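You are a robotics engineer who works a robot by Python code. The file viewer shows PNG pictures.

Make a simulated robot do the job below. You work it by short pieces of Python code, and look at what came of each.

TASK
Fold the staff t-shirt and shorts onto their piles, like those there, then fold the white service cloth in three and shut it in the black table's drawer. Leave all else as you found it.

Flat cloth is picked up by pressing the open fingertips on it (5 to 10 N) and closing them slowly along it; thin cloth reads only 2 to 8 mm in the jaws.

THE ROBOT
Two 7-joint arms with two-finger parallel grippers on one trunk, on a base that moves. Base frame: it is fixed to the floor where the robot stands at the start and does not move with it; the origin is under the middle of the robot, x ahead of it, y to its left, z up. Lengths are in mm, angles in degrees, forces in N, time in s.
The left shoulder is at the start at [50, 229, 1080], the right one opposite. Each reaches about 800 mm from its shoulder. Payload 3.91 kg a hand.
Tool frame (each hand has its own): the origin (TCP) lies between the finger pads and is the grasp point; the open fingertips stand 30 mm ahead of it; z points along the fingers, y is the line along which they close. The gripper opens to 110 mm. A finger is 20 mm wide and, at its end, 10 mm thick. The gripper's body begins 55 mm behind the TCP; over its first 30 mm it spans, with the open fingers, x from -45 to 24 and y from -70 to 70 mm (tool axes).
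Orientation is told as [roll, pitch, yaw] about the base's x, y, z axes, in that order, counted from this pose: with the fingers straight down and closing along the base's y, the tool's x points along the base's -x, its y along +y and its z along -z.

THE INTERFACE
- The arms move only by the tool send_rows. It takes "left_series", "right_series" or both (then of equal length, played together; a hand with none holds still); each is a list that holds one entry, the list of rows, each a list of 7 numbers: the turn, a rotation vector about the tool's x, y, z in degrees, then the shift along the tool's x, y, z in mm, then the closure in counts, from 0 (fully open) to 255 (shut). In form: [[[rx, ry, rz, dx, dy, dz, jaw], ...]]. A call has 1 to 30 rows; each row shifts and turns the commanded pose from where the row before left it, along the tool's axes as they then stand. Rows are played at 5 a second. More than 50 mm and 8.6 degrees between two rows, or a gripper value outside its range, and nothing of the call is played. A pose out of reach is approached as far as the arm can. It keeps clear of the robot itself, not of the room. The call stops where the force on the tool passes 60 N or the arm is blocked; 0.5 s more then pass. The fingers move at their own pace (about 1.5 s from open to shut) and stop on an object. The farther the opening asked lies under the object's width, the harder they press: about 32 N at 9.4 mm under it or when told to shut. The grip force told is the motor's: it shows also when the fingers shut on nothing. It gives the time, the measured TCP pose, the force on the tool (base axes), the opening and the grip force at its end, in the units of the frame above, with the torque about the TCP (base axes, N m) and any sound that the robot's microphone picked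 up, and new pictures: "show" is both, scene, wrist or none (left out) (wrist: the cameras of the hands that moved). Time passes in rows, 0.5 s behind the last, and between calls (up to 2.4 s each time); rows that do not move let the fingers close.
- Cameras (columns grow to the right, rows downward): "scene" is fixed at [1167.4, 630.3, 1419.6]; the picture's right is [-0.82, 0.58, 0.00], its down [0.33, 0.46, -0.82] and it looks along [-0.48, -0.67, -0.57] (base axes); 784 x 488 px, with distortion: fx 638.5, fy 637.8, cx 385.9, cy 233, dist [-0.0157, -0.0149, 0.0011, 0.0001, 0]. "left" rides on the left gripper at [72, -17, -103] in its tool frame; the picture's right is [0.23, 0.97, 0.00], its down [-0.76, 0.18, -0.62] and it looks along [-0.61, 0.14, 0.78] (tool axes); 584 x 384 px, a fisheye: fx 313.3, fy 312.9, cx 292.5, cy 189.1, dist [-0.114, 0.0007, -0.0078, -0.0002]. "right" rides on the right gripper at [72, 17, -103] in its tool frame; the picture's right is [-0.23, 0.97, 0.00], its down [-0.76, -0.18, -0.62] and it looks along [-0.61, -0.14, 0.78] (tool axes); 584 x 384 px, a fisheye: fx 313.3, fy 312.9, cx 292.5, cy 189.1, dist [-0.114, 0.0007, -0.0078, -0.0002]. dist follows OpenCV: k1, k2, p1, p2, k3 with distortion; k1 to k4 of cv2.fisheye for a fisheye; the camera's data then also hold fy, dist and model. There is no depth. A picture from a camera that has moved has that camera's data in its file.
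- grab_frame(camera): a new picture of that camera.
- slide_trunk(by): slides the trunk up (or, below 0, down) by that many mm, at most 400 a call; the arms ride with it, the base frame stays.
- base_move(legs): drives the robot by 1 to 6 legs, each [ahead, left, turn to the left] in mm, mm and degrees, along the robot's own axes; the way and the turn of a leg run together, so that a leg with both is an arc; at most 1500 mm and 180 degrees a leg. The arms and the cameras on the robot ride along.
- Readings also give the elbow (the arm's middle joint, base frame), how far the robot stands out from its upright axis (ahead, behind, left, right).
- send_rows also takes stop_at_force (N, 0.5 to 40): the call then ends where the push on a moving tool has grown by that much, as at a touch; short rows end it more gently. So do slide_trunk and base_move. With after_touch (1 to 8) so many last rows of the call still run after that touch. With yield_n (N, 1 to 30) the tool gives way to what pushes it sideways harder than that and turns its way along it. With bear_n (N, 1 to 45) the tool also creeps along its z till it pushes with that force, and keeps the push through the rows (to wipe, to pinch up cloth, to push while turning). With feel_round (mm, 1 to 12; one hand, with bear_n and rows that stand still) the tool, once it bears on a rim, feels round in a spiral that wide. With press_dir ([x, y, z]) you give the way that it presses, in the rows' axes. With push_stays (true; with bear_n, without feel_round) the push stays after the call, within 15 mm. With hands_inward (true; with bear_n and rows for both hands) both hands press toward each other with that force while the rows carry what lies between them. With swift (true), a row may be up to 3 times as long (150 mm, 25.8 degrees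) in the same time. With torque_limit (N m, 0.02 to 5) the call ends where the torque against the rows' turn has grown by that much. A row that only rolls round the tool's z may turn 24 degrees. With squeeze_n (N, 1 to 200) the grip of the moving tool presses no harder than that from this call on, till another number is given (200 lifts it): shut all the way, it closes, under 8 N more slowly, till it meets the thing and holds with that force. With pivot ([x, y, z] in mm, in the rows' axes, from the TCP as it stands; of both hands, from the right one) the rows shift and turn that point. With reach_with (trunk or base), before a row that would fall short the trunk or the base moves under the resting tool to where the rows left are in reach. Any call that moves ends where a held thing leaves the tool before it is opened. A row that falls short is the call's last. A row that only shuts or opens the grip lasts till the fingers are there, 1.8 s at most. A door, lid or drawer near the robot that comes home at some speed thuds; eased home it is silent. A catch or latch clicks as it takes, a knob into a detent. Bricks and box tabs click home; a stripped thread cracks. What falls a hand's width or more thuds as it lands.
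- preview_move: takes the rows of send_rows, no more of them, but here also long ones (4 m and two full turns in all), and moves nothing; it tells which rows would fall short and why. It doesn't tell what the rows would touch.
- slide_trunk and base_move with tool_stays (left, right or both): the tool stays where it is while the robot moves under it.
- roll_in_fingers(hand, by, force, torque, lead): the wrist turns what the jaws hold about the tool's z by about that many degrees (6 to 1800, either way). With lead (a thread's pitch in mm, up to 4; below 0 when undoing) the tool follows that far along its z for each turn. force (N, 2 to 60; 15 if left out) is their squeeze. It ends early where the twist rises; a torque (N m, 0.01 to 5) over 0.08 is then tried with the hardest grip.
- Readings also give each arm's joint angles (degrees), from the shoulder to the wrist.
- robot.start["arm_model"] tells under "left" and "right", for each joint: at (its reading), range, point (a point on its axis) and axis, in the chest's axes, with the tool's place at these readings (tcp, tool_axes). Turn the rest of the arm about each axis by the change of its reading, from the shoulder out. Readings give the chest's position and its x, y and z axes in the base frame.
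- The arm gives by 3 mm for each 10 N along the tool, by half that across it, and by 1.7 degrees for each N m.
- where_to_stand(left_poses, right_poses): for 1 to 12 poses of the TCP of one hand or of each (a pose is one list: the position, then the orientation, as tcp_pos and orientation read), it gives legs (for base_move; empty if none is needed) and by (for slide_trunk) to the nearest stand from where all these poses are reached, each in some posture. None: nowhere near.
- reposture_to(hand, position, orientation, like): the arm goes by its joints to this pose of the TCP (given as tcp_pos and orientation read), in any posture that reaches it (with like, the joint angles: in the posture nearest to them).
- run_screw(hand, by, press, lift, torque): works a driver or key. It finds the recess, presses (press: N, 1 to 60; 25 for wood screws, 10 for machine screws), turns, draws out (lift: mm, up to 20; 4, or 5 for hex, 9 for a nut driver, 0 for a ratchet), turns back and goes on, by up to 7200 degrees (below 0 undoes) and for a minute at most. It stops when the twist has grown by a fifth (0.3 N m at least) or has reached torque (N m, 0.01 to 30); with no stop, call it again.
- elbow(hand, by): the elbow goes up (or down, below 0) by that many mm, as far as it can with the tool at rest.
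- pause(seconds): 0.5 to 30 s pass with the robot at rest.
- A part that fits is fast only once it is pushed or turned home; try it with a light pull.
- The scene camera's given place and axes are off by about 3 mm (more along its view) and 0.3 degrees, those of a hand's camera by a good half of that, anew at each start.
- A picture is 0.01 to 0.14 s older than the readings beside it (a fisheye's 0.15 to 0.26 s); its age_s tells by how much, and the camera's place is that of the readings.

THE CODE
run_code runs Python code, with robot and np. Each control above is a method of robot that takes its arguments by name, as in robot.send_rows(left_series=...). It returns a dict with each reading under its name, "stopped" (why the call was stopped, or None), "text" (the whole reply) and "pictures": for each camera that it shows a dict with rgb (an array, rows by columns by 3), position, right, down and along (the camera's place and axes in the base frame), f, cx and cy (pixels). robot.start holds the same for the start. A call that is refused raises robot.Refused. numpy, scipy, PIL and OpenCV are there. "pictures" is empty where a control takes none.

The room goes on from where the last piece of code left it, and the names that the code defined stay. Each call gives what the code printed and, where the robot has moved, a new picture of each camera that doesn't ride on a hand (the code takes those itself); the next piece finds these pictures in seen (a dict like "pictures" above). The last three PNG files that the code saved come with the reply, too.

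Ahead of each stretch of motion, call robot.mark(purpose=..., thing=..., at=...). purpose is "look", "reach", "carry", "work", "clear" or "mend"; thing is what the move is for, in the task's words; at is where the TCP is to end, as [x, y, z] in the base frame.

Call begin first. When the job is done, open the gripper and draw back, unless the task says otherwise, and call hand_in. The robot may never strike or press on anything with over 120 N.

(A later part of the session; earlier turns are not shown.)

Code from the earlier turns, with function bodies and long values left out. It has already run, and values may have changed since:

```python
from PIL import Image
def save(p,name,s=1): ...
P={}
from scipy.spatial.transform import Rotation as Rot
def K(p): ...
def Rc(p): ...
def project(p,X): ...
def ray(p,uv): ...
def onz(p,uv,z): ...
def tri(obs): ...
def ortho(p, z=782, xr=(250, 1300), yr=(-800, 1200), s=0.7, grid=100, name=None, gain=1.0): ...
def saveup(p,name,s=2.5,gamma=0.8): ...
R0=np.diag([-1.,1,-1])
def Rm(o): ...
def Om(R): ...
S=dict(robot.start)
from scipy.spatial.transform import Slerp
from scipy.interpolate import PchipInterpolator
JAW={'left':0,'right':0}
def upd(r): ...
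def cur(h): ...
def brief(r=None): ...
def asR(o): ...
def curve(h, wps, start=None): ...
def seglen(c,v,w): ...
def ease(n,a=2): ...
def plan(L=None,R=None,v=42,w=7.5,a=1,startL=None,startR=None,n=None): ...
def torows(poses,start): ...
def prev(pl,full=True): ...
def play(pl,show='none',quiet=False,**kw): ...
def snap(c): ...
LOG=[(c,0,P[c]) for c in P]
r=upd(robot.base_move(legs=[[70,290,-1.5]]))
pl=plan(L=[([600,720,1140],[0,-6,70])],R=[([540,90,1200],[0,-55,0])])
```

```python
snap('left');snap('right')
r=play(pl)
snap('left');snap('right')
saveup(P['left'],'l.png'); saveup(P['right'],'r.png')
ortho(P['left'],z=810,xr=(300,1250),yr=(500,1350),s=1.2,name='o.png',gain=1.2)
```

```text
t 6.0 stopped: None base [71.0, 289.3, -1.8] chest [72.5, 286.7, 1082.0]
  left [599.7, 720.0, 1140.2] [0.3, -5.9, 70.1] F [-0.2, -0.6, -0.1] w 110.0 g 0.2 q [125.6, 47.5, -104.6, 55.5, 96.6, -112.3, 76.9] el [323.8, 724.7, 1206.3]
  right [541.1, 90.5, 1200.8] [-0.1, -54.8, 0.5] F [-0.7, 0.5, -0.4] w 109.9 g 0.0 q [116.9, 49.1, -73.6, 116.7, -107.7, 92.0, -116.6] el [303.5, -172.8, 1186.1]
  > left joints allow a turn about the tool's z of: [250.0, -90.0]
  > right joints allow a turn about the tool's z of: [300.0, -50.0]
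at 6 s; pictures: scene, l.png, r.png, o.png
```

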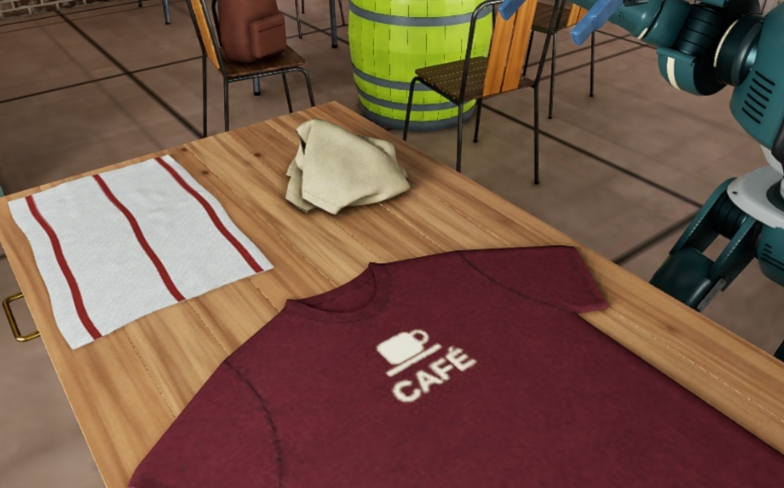

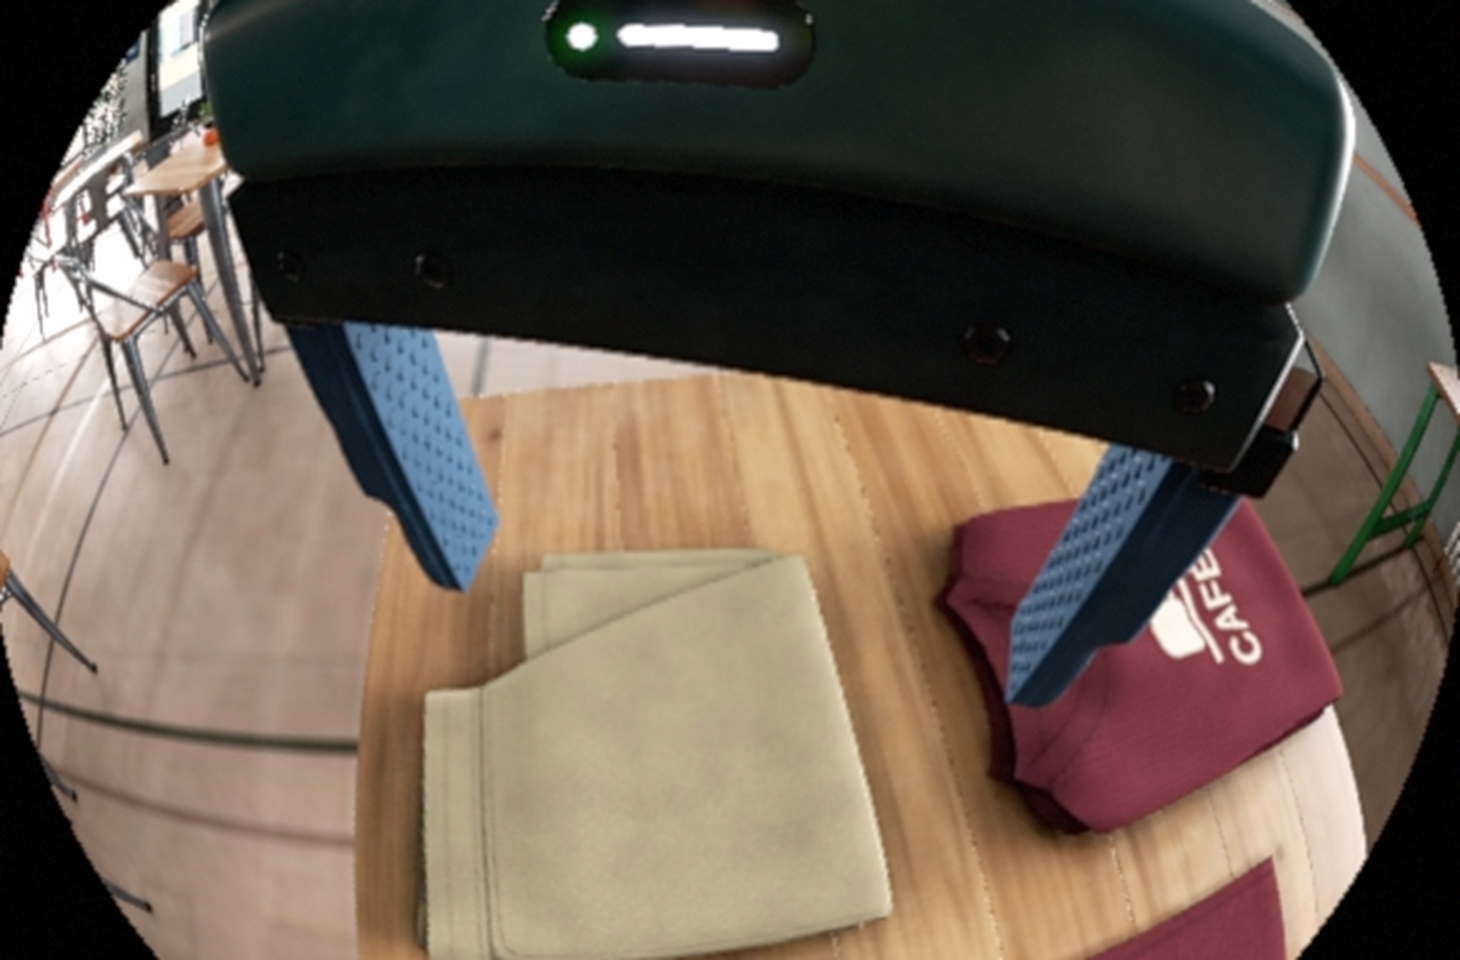

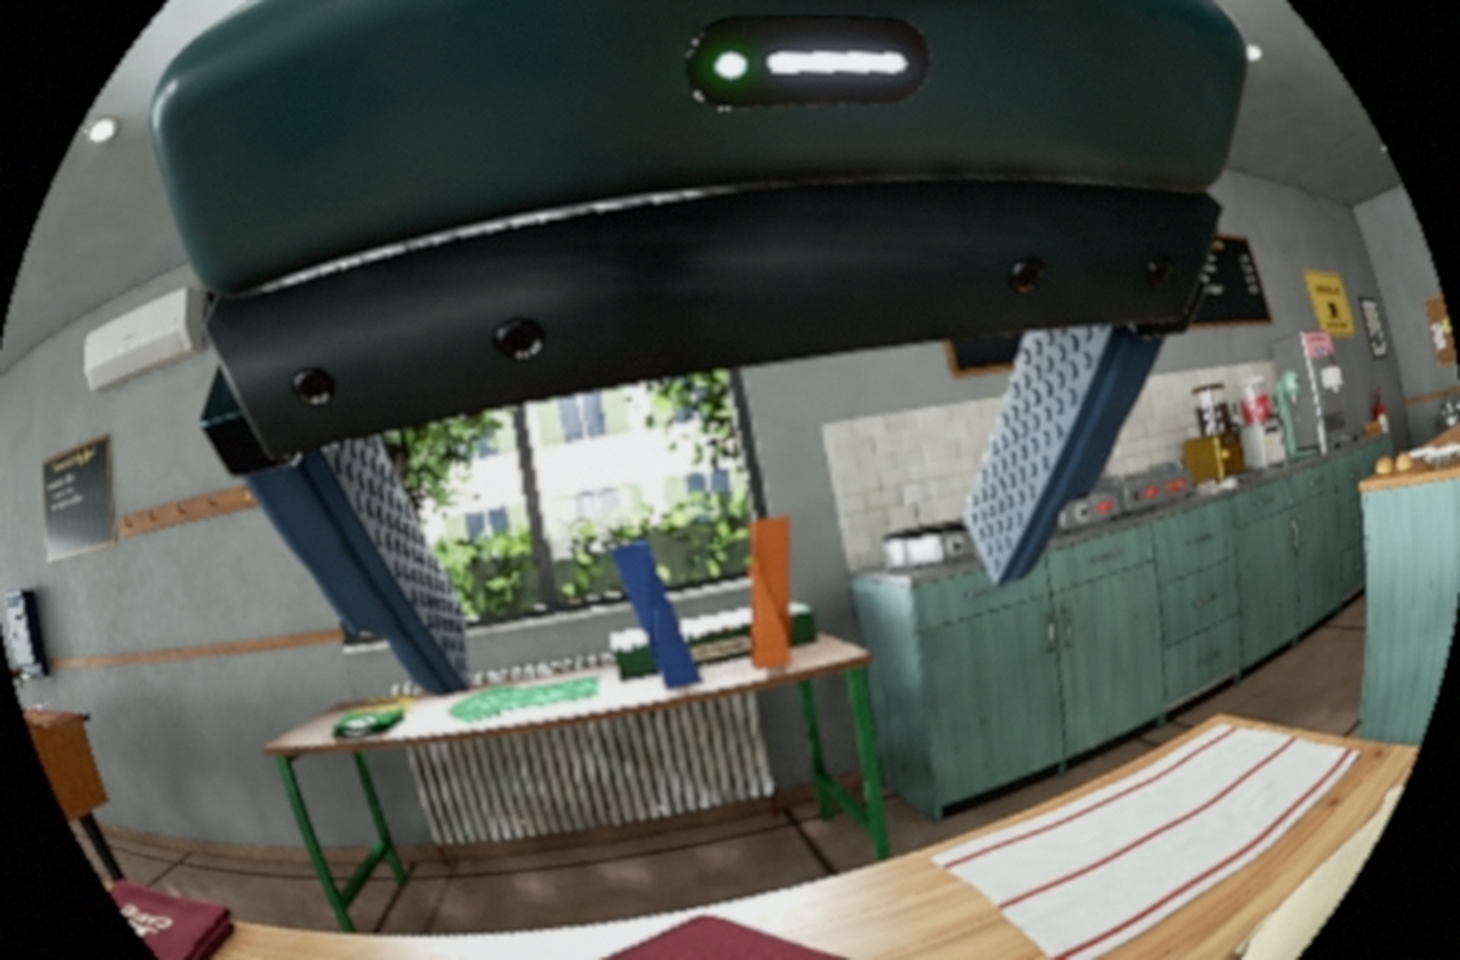

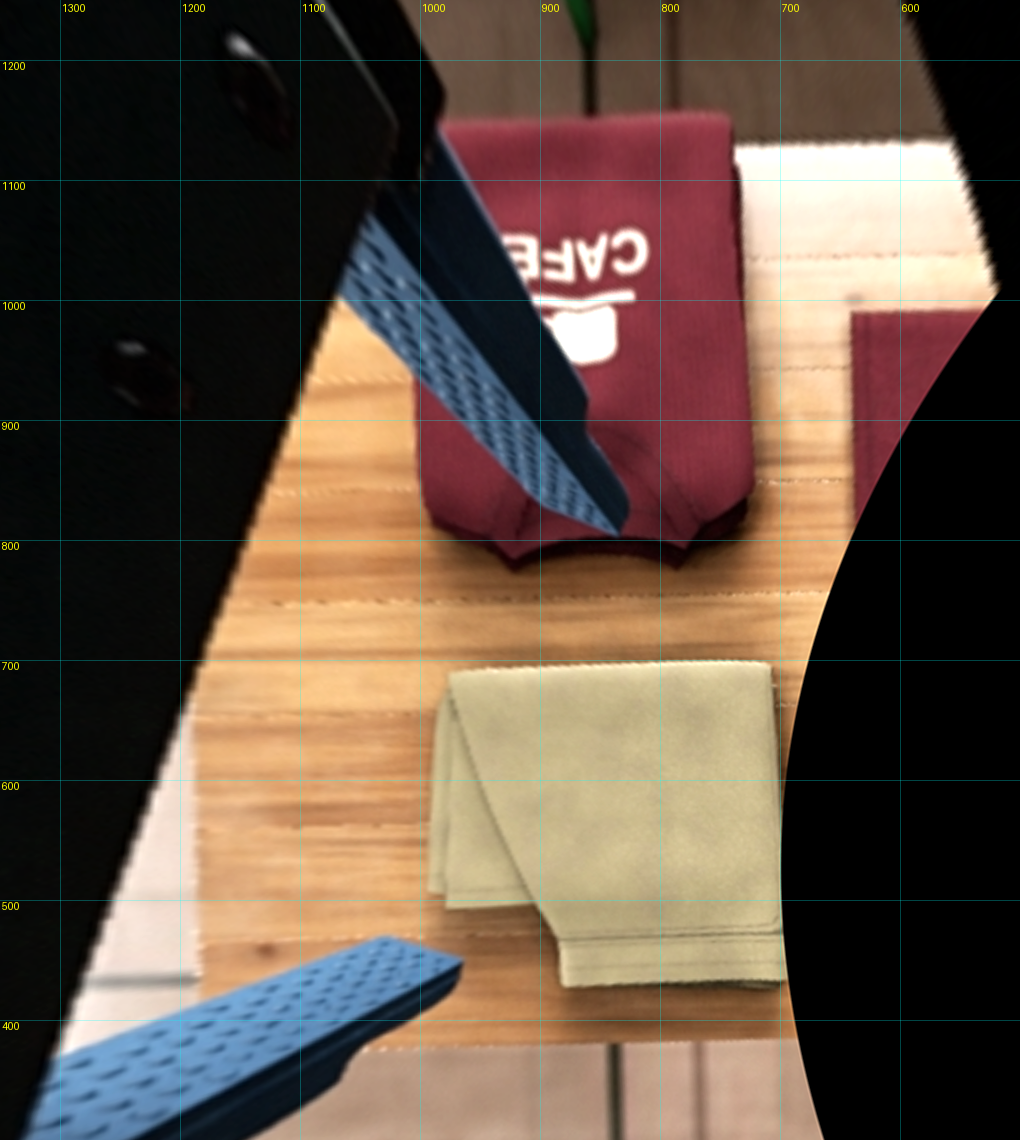

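```python
def crop(p,box,name,s=5,up=True,gamma=0.8):
    a=p['rgb'][::-1,::-1] if (up and p['model']=='fisheye') else p['rgb']
    a=(255*(a/255.)**gamma).astype(np.uint8)
    im=Image.fromarray(a).crop(box); im=im.resize((int(im.width*s),int(im.height*s)),Image.LANCZOS); im.save(name); return im
print([(c,t) for c,t,_ in LOG])
saveup(LOG[3][2],'a.png')
crop(P['left'],(150,180,584,384),'b.png',3.5)
crop(P['right'],(0,200,200,384),'c.png',5)
```

```text
[('scene', 0), ('left', 0), ('right', 0), ('left', 3.2), ('right', 3.2), ('left', 6.0), ('right', 6.0)]
at 6 s; pictures: a.png, b.png, c.png
```

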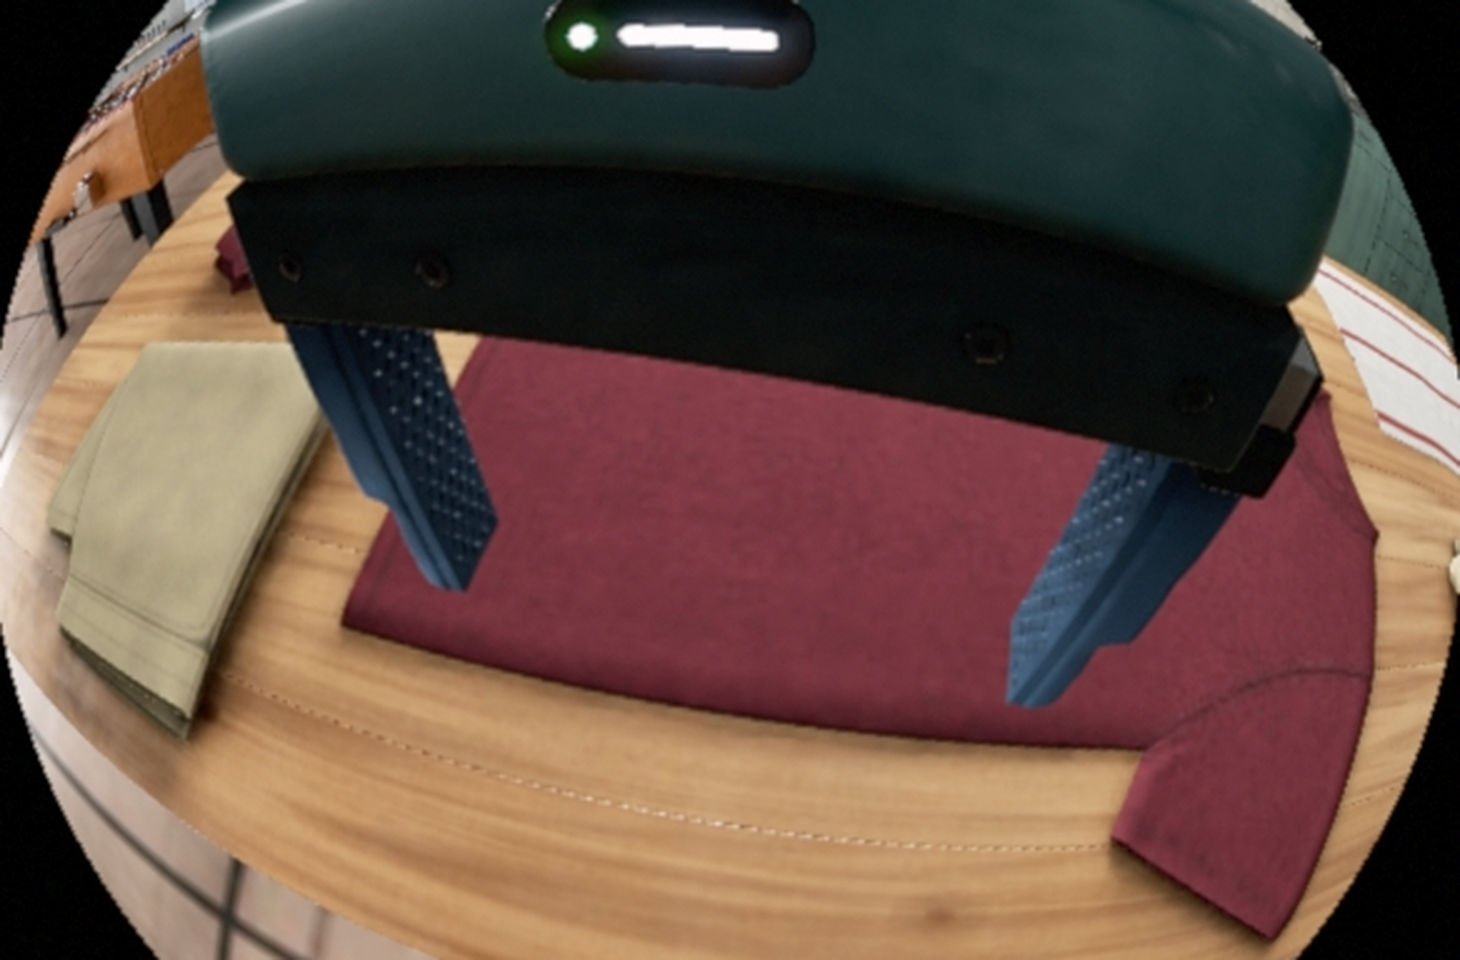

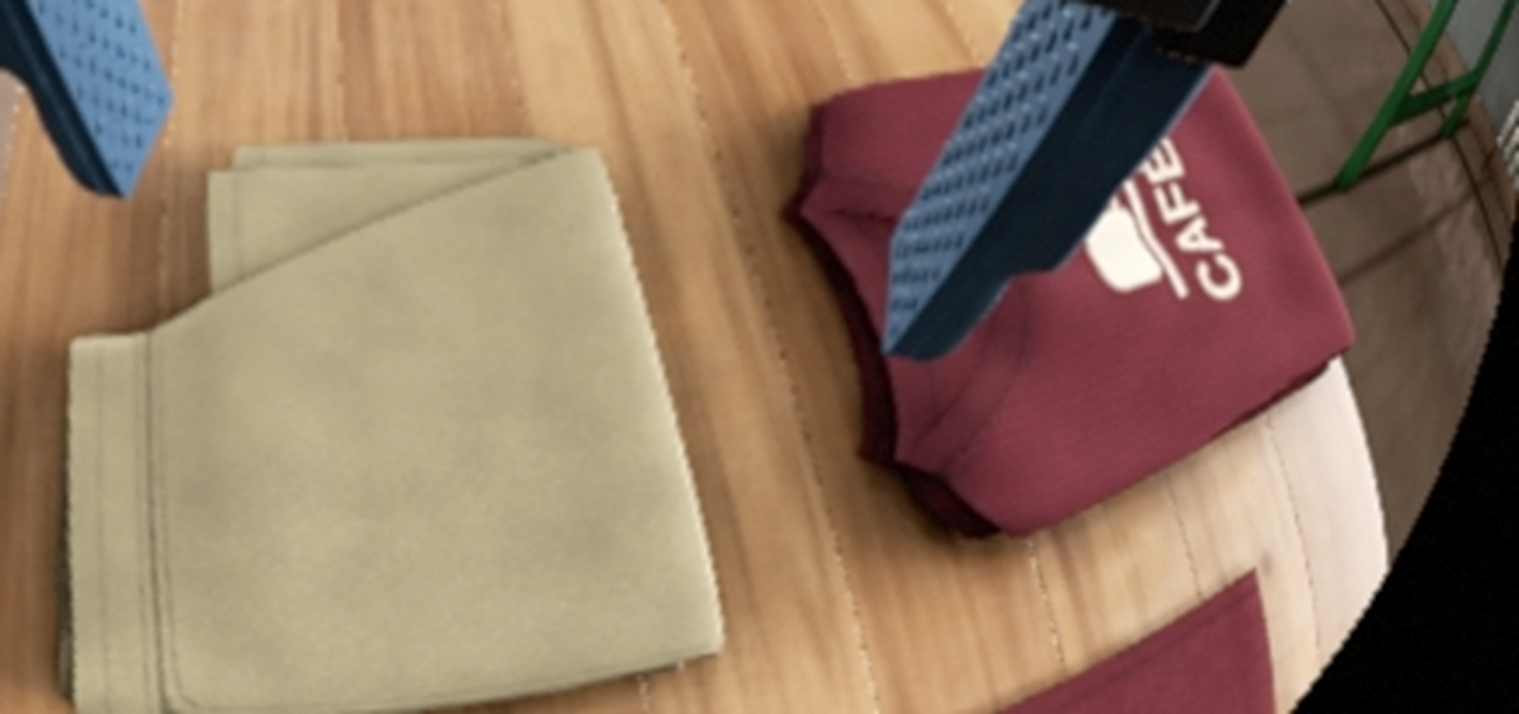

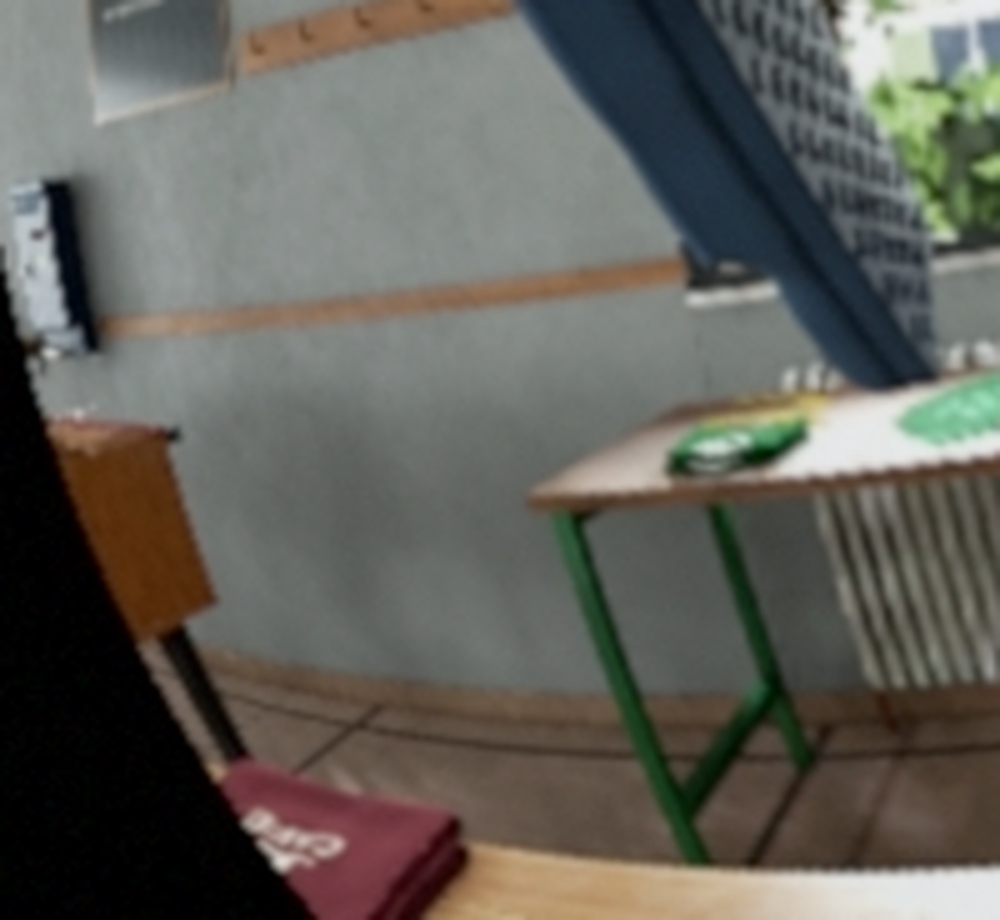

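```python
def U(X,Y,s=2.5,ox=0,oy=0): return (583-(ox+X/s-0.5),383-(oy+Y/s-0.5))
L0,R0p,L1,R1,L2,R2=[LOG[i][2] for i in range(1,7)]
np.set_printoptions(precision=1,suppress=True)
print('shorts waist L',tri([(L1,U(62,622)),(L2,U(426,692))]))
print('shorts fold L',tri([(L1,U(146,344)),(L2,U(802,557))]))
print('shorts fold R',tri([(L0,U(205,271)),(L2,U(890,910))]))
print('shorts waist R top',onz(L1,U(193,718),812),'bottom',onz(L1,U(187,738),785))
print('hem corner near',onz(L1,U(342,622),785),' hem far',onz(L2,U(1270,857),785))
print('shirt pile fold R',tri([(L2,U(1340,690)),(R2,U(455,815,5,0,200))]))
print('shirt pile fold L',tri([(L2,U(1247,500)),(R2,U(245,760,5,0,200))]))
print('shirt pile collar L',tri([(L2,U(950,590)),(L0,U(158,218))]))
print('shirt pile collar L',tri([(L2,U(950,590)),(L1,U(218,250))]))
for n,q in dict(greenlegFL=(348,925),greenlegFR=(882,858),greenBL=(402,885),cab=(938,820),wall=(600,832)).items(): print(n,onz(R2,U(*q),0))
print('green corners',onz(R2,U(265,747),780),onz(R2,U(870,657),780))
print('foos leg',onz(L1,U(60,337),0))
print('counter',onz(R0p,U(1303,373),0),onz(R0p,U(1410,348),0))
print('chair left',onz(L2,U(166,463),0),onz(L2,U(256,385),0),onz(L2,U(96,670),0),onz(L2,U(150,908),0),onz(L2,U(75,798),0))
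print('table feet',onz(R0p,U(1018,783),0),onz(L0,U(195,718),0))
print('table left end',onz(L2,U(470,398),780),onz(L2,U(720,375),780), onz(L2,U(1365,850),780))
sc=LOG[0][2]
print('chair',onz(sc,(537,183),0),onz(sc,(459,171),0),'chair2',onz(sc,(226,135),0),'barrel',onz(sc,(420,131),0))
```

```text
shorts waist L (array([424. , 891.3, 789.2]), [4.2, 4.2])
shorts fold L (array([690.4, 981.3, 802.6]), [1.4, 1.4])
shorts fold R (array([697.2, 711.8, 805.8]), [0.3, 0.3])
shorts waist R top [427.8 673.2 812. ] bottom [416.9 698.3 785. ]
hem corner near [520.9 621.4 785. ]  hem far [1011.5  640.7  785. ]
shirt pile fold R (array([1150.2,  745.9,  812.3]), [2.1, 2.1])
shirt pile fold L (array([1096.9,  951.6,  843.2]), [3.7, 3.7])
shirt pile collar L (array([782.3, 919.7, 826.6]), [0.6, 0.6])
shirt pile collar L (array([771. , 910.3, 843.6]), [3.5, 3.5])
greenlegFL [2681.3 1431.9    0. ]
greenlegFR [2674.2 -481.9    0. ]
greenBL [3088.2 1305.8    0. ]
cab [2837.1 -750.6    0. ]
wall [3509.2  484.9    0. ]
green corners [2382.4 1318.4  780. ] [2354.4 -447.7  780. ]
foos leg [1480.2 3528.9    0. ]
counter [ 1176.9 -2163.3     0. ] [ 1224.1 -3517.9     0. ]
chair left [-925.2 2102.9    0. ] [-662.  2424.2    0. ] [-923.1 1344.4    0. ] [-589.   731.7    0. ] [-952.1  937.3    0. ]
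table feet [ 448.2 -624.3    0. ] [ 403.2 1171.3    0. ]
table left end [ 416.5 1221.3  780. ] [ 660.2 1226.6  780. ] [1167.3  563.5  780. ]
chair [-793.  -978.4    0. ] [ -582.6 -1260.4     0. ] chair2 [  131.  -2225.2     0. ] barrel [ -694.9 -1694.      0. ]
at 6 s; pictures: none, as the robot has not moved
```

```python
TZ=780.
def tilt(yaw,ax,deg):  # fingers down with this yaw, then leaned so that they point toward the horizontal heading ax (deg)
    a=np.radians(ax); n=np.array([np.sin(a),-np.cos(a),0.])
    return Rot.from_rotvec(n*np.radians(deg)).as_matrix()@Rm([0,0,yaw])
print(tilt(0,0,30)[:,2])
def jw(w): return (110-w)/110*255
def prevw(L=None,R=None):
    kw={}
    for h,w in(('left',L),('right',R)):
        if w:
            ps,Rs,js=curve(h,w); kw[h+'_series']=[torows(list(zip(ps[1:],Rs[1:],js[1:])),cur(h))]
    r=robot.preview_move(**kw); print(r['text']); return r
prevw(L=[([620,650,1050],[0,0,-10]),([631,607,950],[0,0,-88.5]),([631,607,815],None),([660,607,1090],tilt(-88.5,0,15)),([450,607,815],tilt(-88.5,0,40))],
      R=[([600,30,1050],[0,-20,45]),([647,-15,950],[0,0,91.5]),([647,-15,815],None),([676,-15,1090],tilt(91.5,0,15)),([466,-15,815],tilt(91.5,0,40))])
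ortho(sc,z=785,xr=(350,900),yr=(-150,350),s=2,grid=50,name='a.png',gain=1.4)
ortho(L1,z=785,xr=(350,900),yr=(-150,750),s=1.6,grid=50,name='b.png',gain=1.2)
ortho(R1,z=785,xr=(350,900),yr=(-150,750),s=1.6,grid=50,name='c.png',gain=1.2)
```

```text
[ 0.5  0.  -0.9]
right hand would fall short: row 1, 2, 3, 4, 5 (row 1: joint 7 at its end (1 is at the shoulder); short by 32.0 mm and 11.0 degrees; another posture of the arm reaches the last pose; with reach_with the robot looks for a place from which the rows are in reach)
at 6 s; pictures: scene, a.png, b.png, c.png
```

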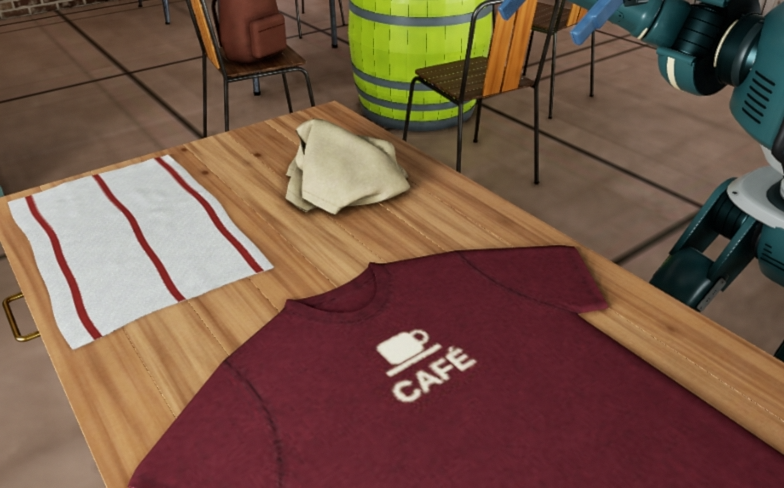

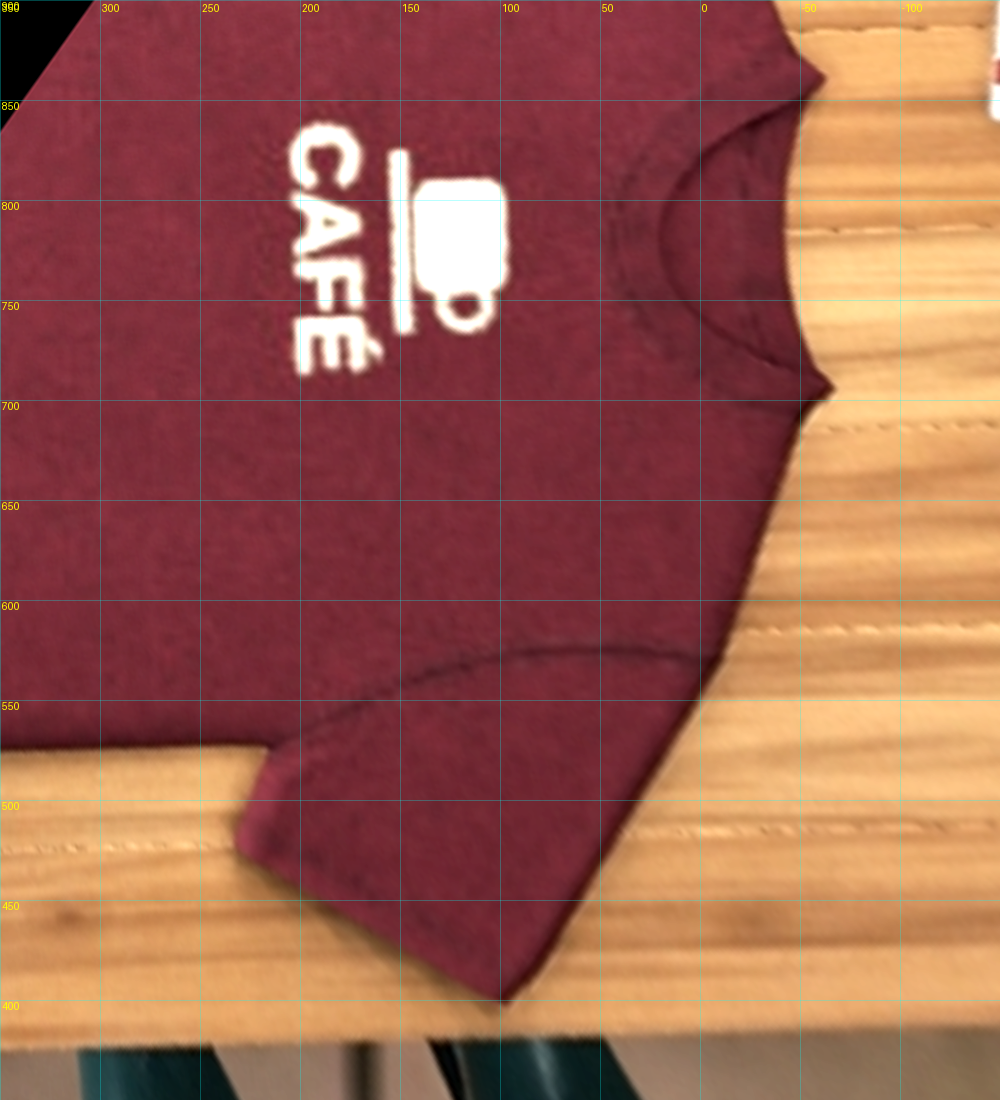

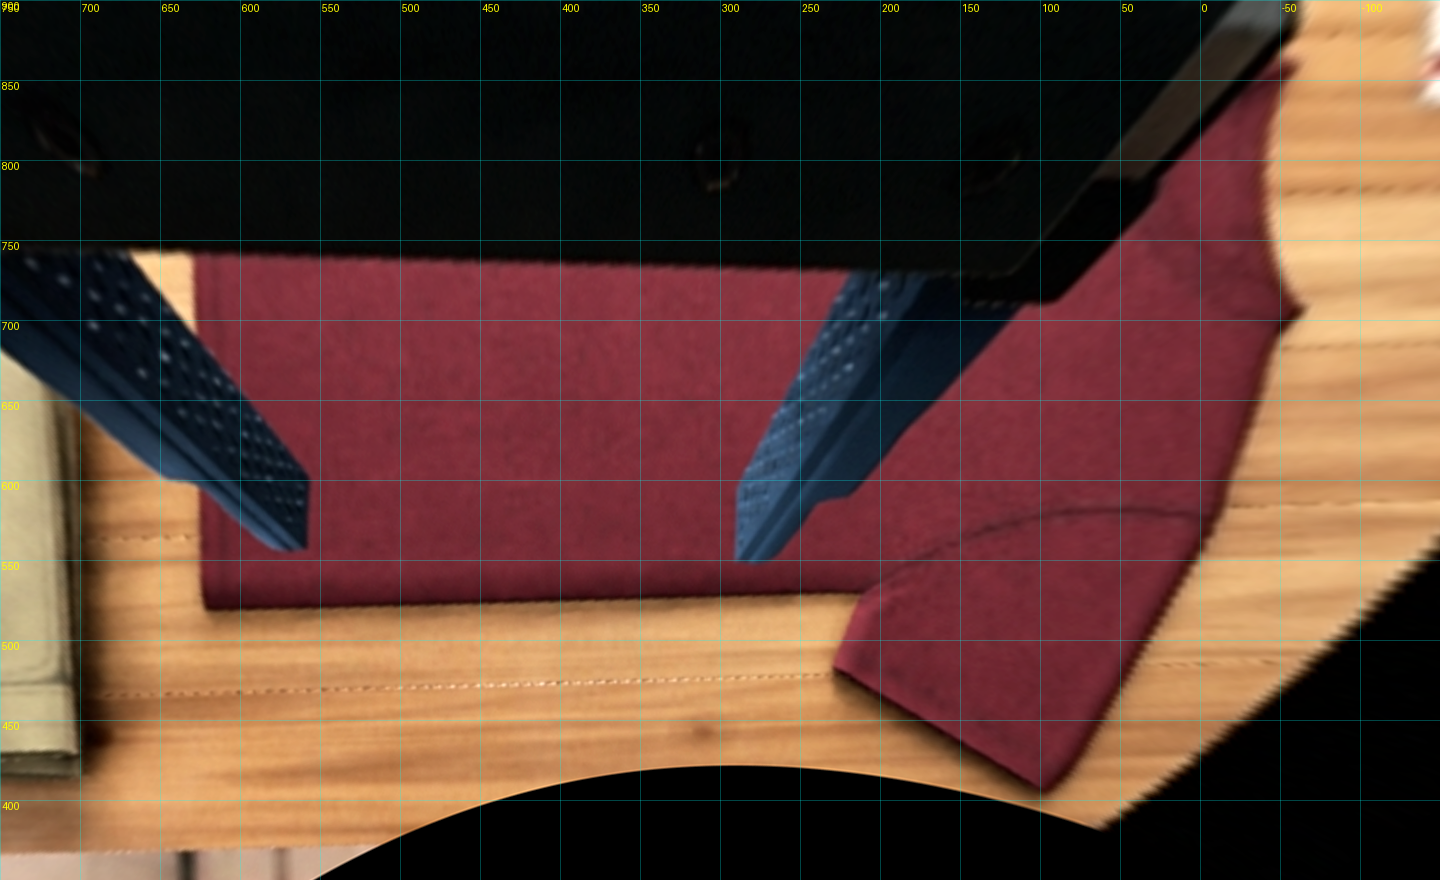

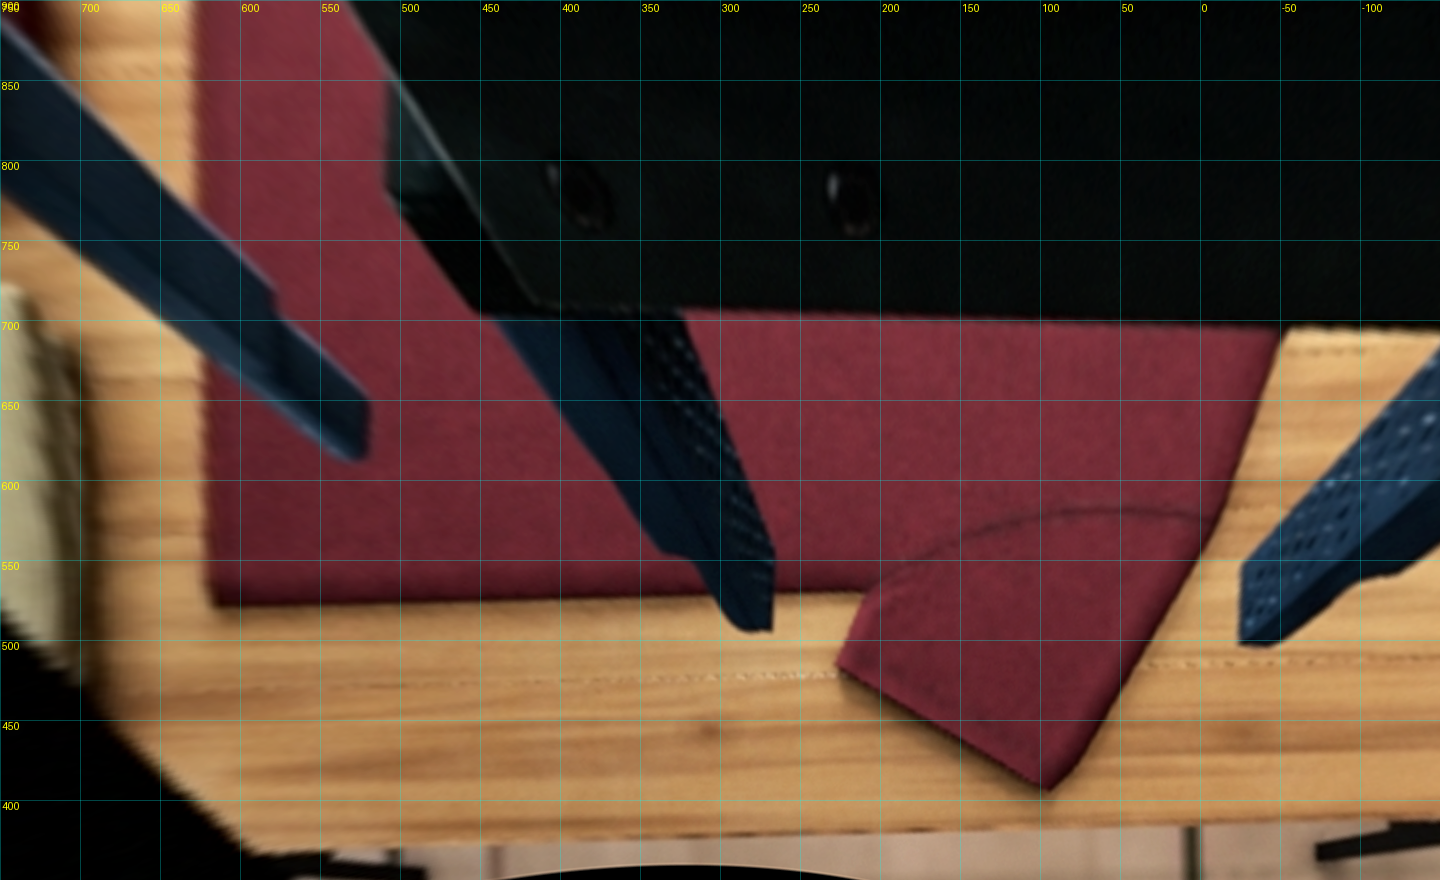

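```python
TZ=784.
r=prevw(L=[([620,650,1050],[0,0,-10]),([632,606,900],[0,0,-88.5]),([632,606,815],None),([660,607,1090],tilt(-88.5,0,15)),([450,607,815],tilt(-88.5,0,40))],
      R=[([600,30,1050],[0,-20,-45]),([648,-10,900],[0,0,-88.5]),([648,-10,815],None),([676,-15,1090],tilt(-88.5,0,15)),([466,-15,815],tilt(-88.5,0,40))])
if 'every row is in reach' in r['text']:
    robot.mark(purpose="reach",thing="staff t-shirt",at=[632,606,820])
    pl=plan(L=[([620,650,1030],[0,0,-10],jw(90)),([632,606,880],[0,0,-88.5],jw(76))],R=[([600,30,1040],[0,-20,-45],jw(90)),([648,-10,880],[0,0,-88.5],jw(76))],w=8)
    play(pl)
    snap('left');snap('right')
    saveup(P['left'],'l.png',2); saveup(P['right'],'r.png',2)
    a=ortho(P['left'],z=787,xr=(480,780),yr=(480,700),s=2.5,grid=50); b=ortho(P['right'],z=787,xr=(480,780),yr=(-150,70),s=2.5,grid=50)
    Image.fromarray(np.hstack([np.array(a),np.array(b)])).save('o.png')
```

```text
every row is in reach
t 10.8 stopped: None base [71.0, 289.3, -1.8] chest [74.5, 287.6, 1079.9]
  left [632.2, 606.6, 880.9] [0.2, 0.1, -88.6] F [0.0, 0.7, 0.3] w 76.2 g 0.1 q [96.2, 47.8, -102.1, 74.4, 95.9, -83.8, -61.2] el [353.8, 729.2, 1098.1]
  right [648.7, -7.2, 879.1] [0.1, -0.3, -88.7] F [0.6, 0.6, 0.2] w 76.8 g 0.0 q [87.9, 37.5, -88.1, 65.4, -92.1, 89.9, -65.0] el [371.1, -123.2, 1071.1]
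  > left joints allow a turn about the tool's z of: [110.0, -230.0]
  > right joints allow a turn about the tool's z of: [230.0, -100.0]
at 11 s; pictures: scene, l.png, r.png, o.png
```

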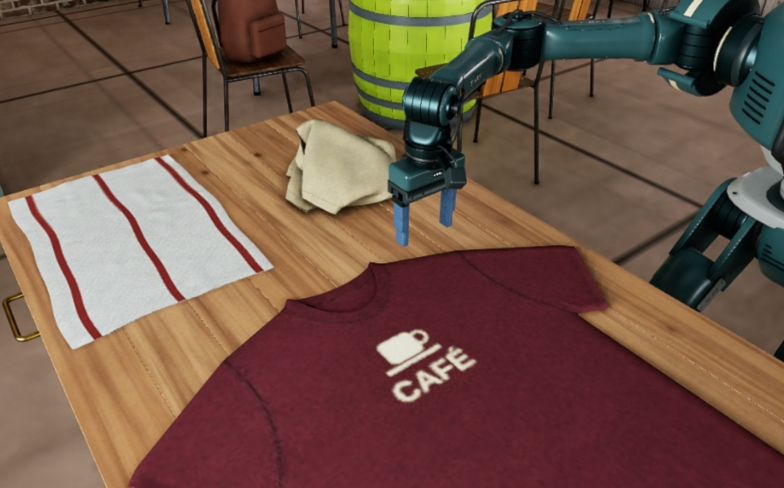

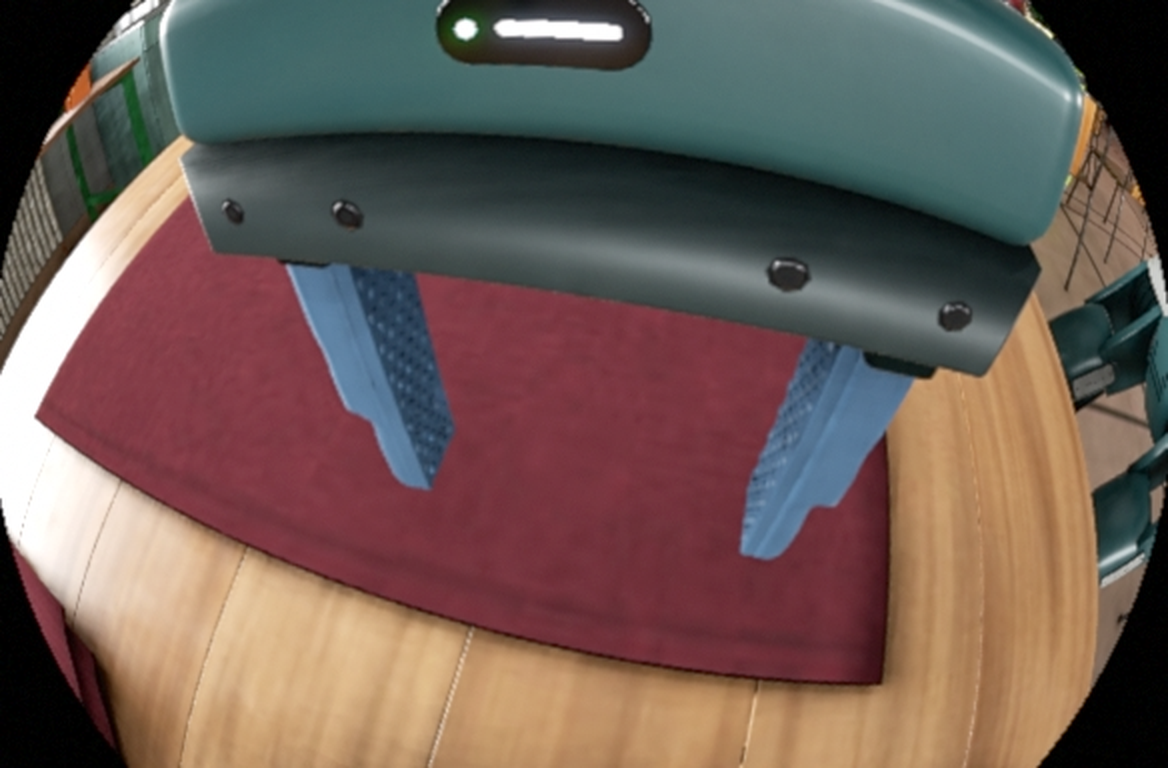

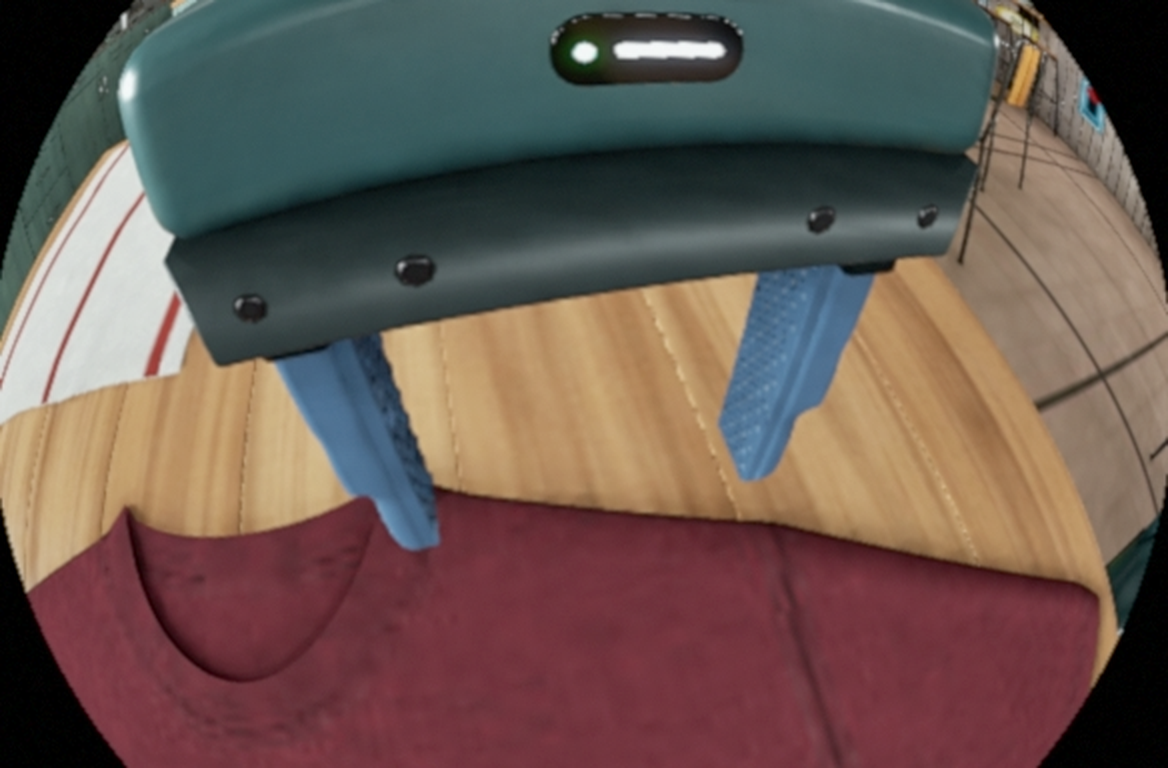

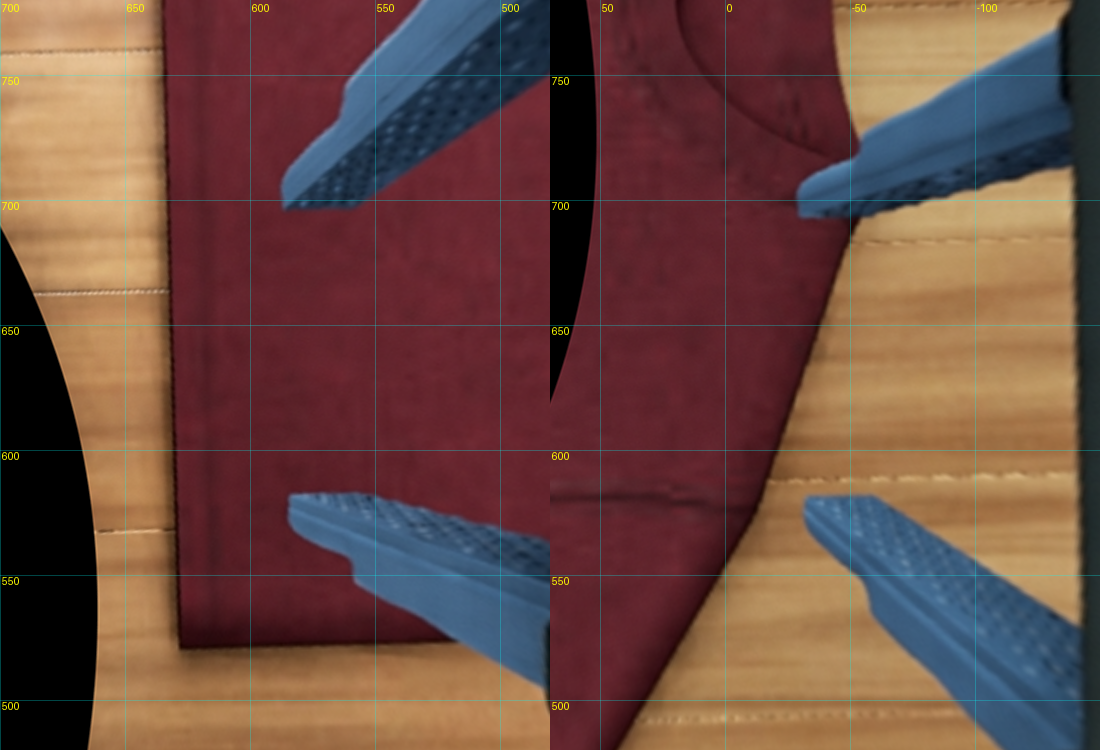

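```python
def still(h,js): return [[0,0,0,0,0,0,int(round(j))] for j in js]
def pinch(hands,F=7,nwait=4,nclose=12,**kw):
    a={h+'_series':[still(h,[JAW[h]]*nwait+list(np.linspace(JAW[h],255,nclose+1)[1:])+[255]*2)] for h in hands}
    r=upd(robot.send_rows(bear_n=F,show='none',**a,**kw))
    for h in hands: JAW[h]=255
    brief(r); return r
def wr(s=2,g=0.7):
    snap('left');snap('right'); saveup(P['left'],'l.png',s,g); saveup(P['right'],'r.png',s,g)
play(plan(L=[([632,613,821],[0,0,-88.5])],R=[([648,-10,821],[0,0,-88.5])],v=25))
r=pinch(['left','right'],F=8,nwait=6)
wr()
```

```text
t 12.0 stopped: None base [71.1, 289.3, -1.8] chest [74.6, 287.6, 1079.9]
  left [633.7, 612.5, 820.5] [0.2, 0.1, -88.5] F [-0.8, -0.3, -0.3] w 76.2 g 0.0 q [89.4, 47.4, -102.3, 72.3, 93.4, -77.6, -62.2] el [358.7, 721.5, 1072.8]
  right [647.5, -12.1, 820.0] [-0.1, 0.3, -88.7] F [0.7, -0.1, 0.4] w 76.8 g 0.0 q [82.1, 37.3, -89.0, 63.7, -93.6, 83.8, -66.4] el [370.6, -121.4, 1045.5]
  > left joints allow a turn about the tool's z of: [110.0, -230.0]
  > right joints allow a turn about the tool's z of: [240.0, -100.0]
t 23.4 stopped: None base [71.1, 289.3, -1.8] chest [72.0, 287.7, 1079.6]
  left [632.9, 611.5, 812.3] [0.3, -0.1, -88.8] F [0.7, 0.4, 9.0] w 7.7 g 3.4 q [88.0, 47.1, -101.7, 71.7, 93.0, -76.7, -62.8] el [359.2, 724.4, 1066.4]
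  right [646.8, -12.1, 811.7] [0.4, 0.5, -88.5] F [0.5, 0.5, 7.0] w 7.3 g 4.4 q [81.1, 36.8, -89.0, 62.8, -94.0, 82.5, -66.8] el [368.5, -121.2, 1039.1]
  > left joints allow a turn about the tool's z of: [110.0, -230.0]
  > right joints allow a turn about the tool's z of: [240.0, -100.0]
at 23 s; pictures: scene, l.png, r.png
```

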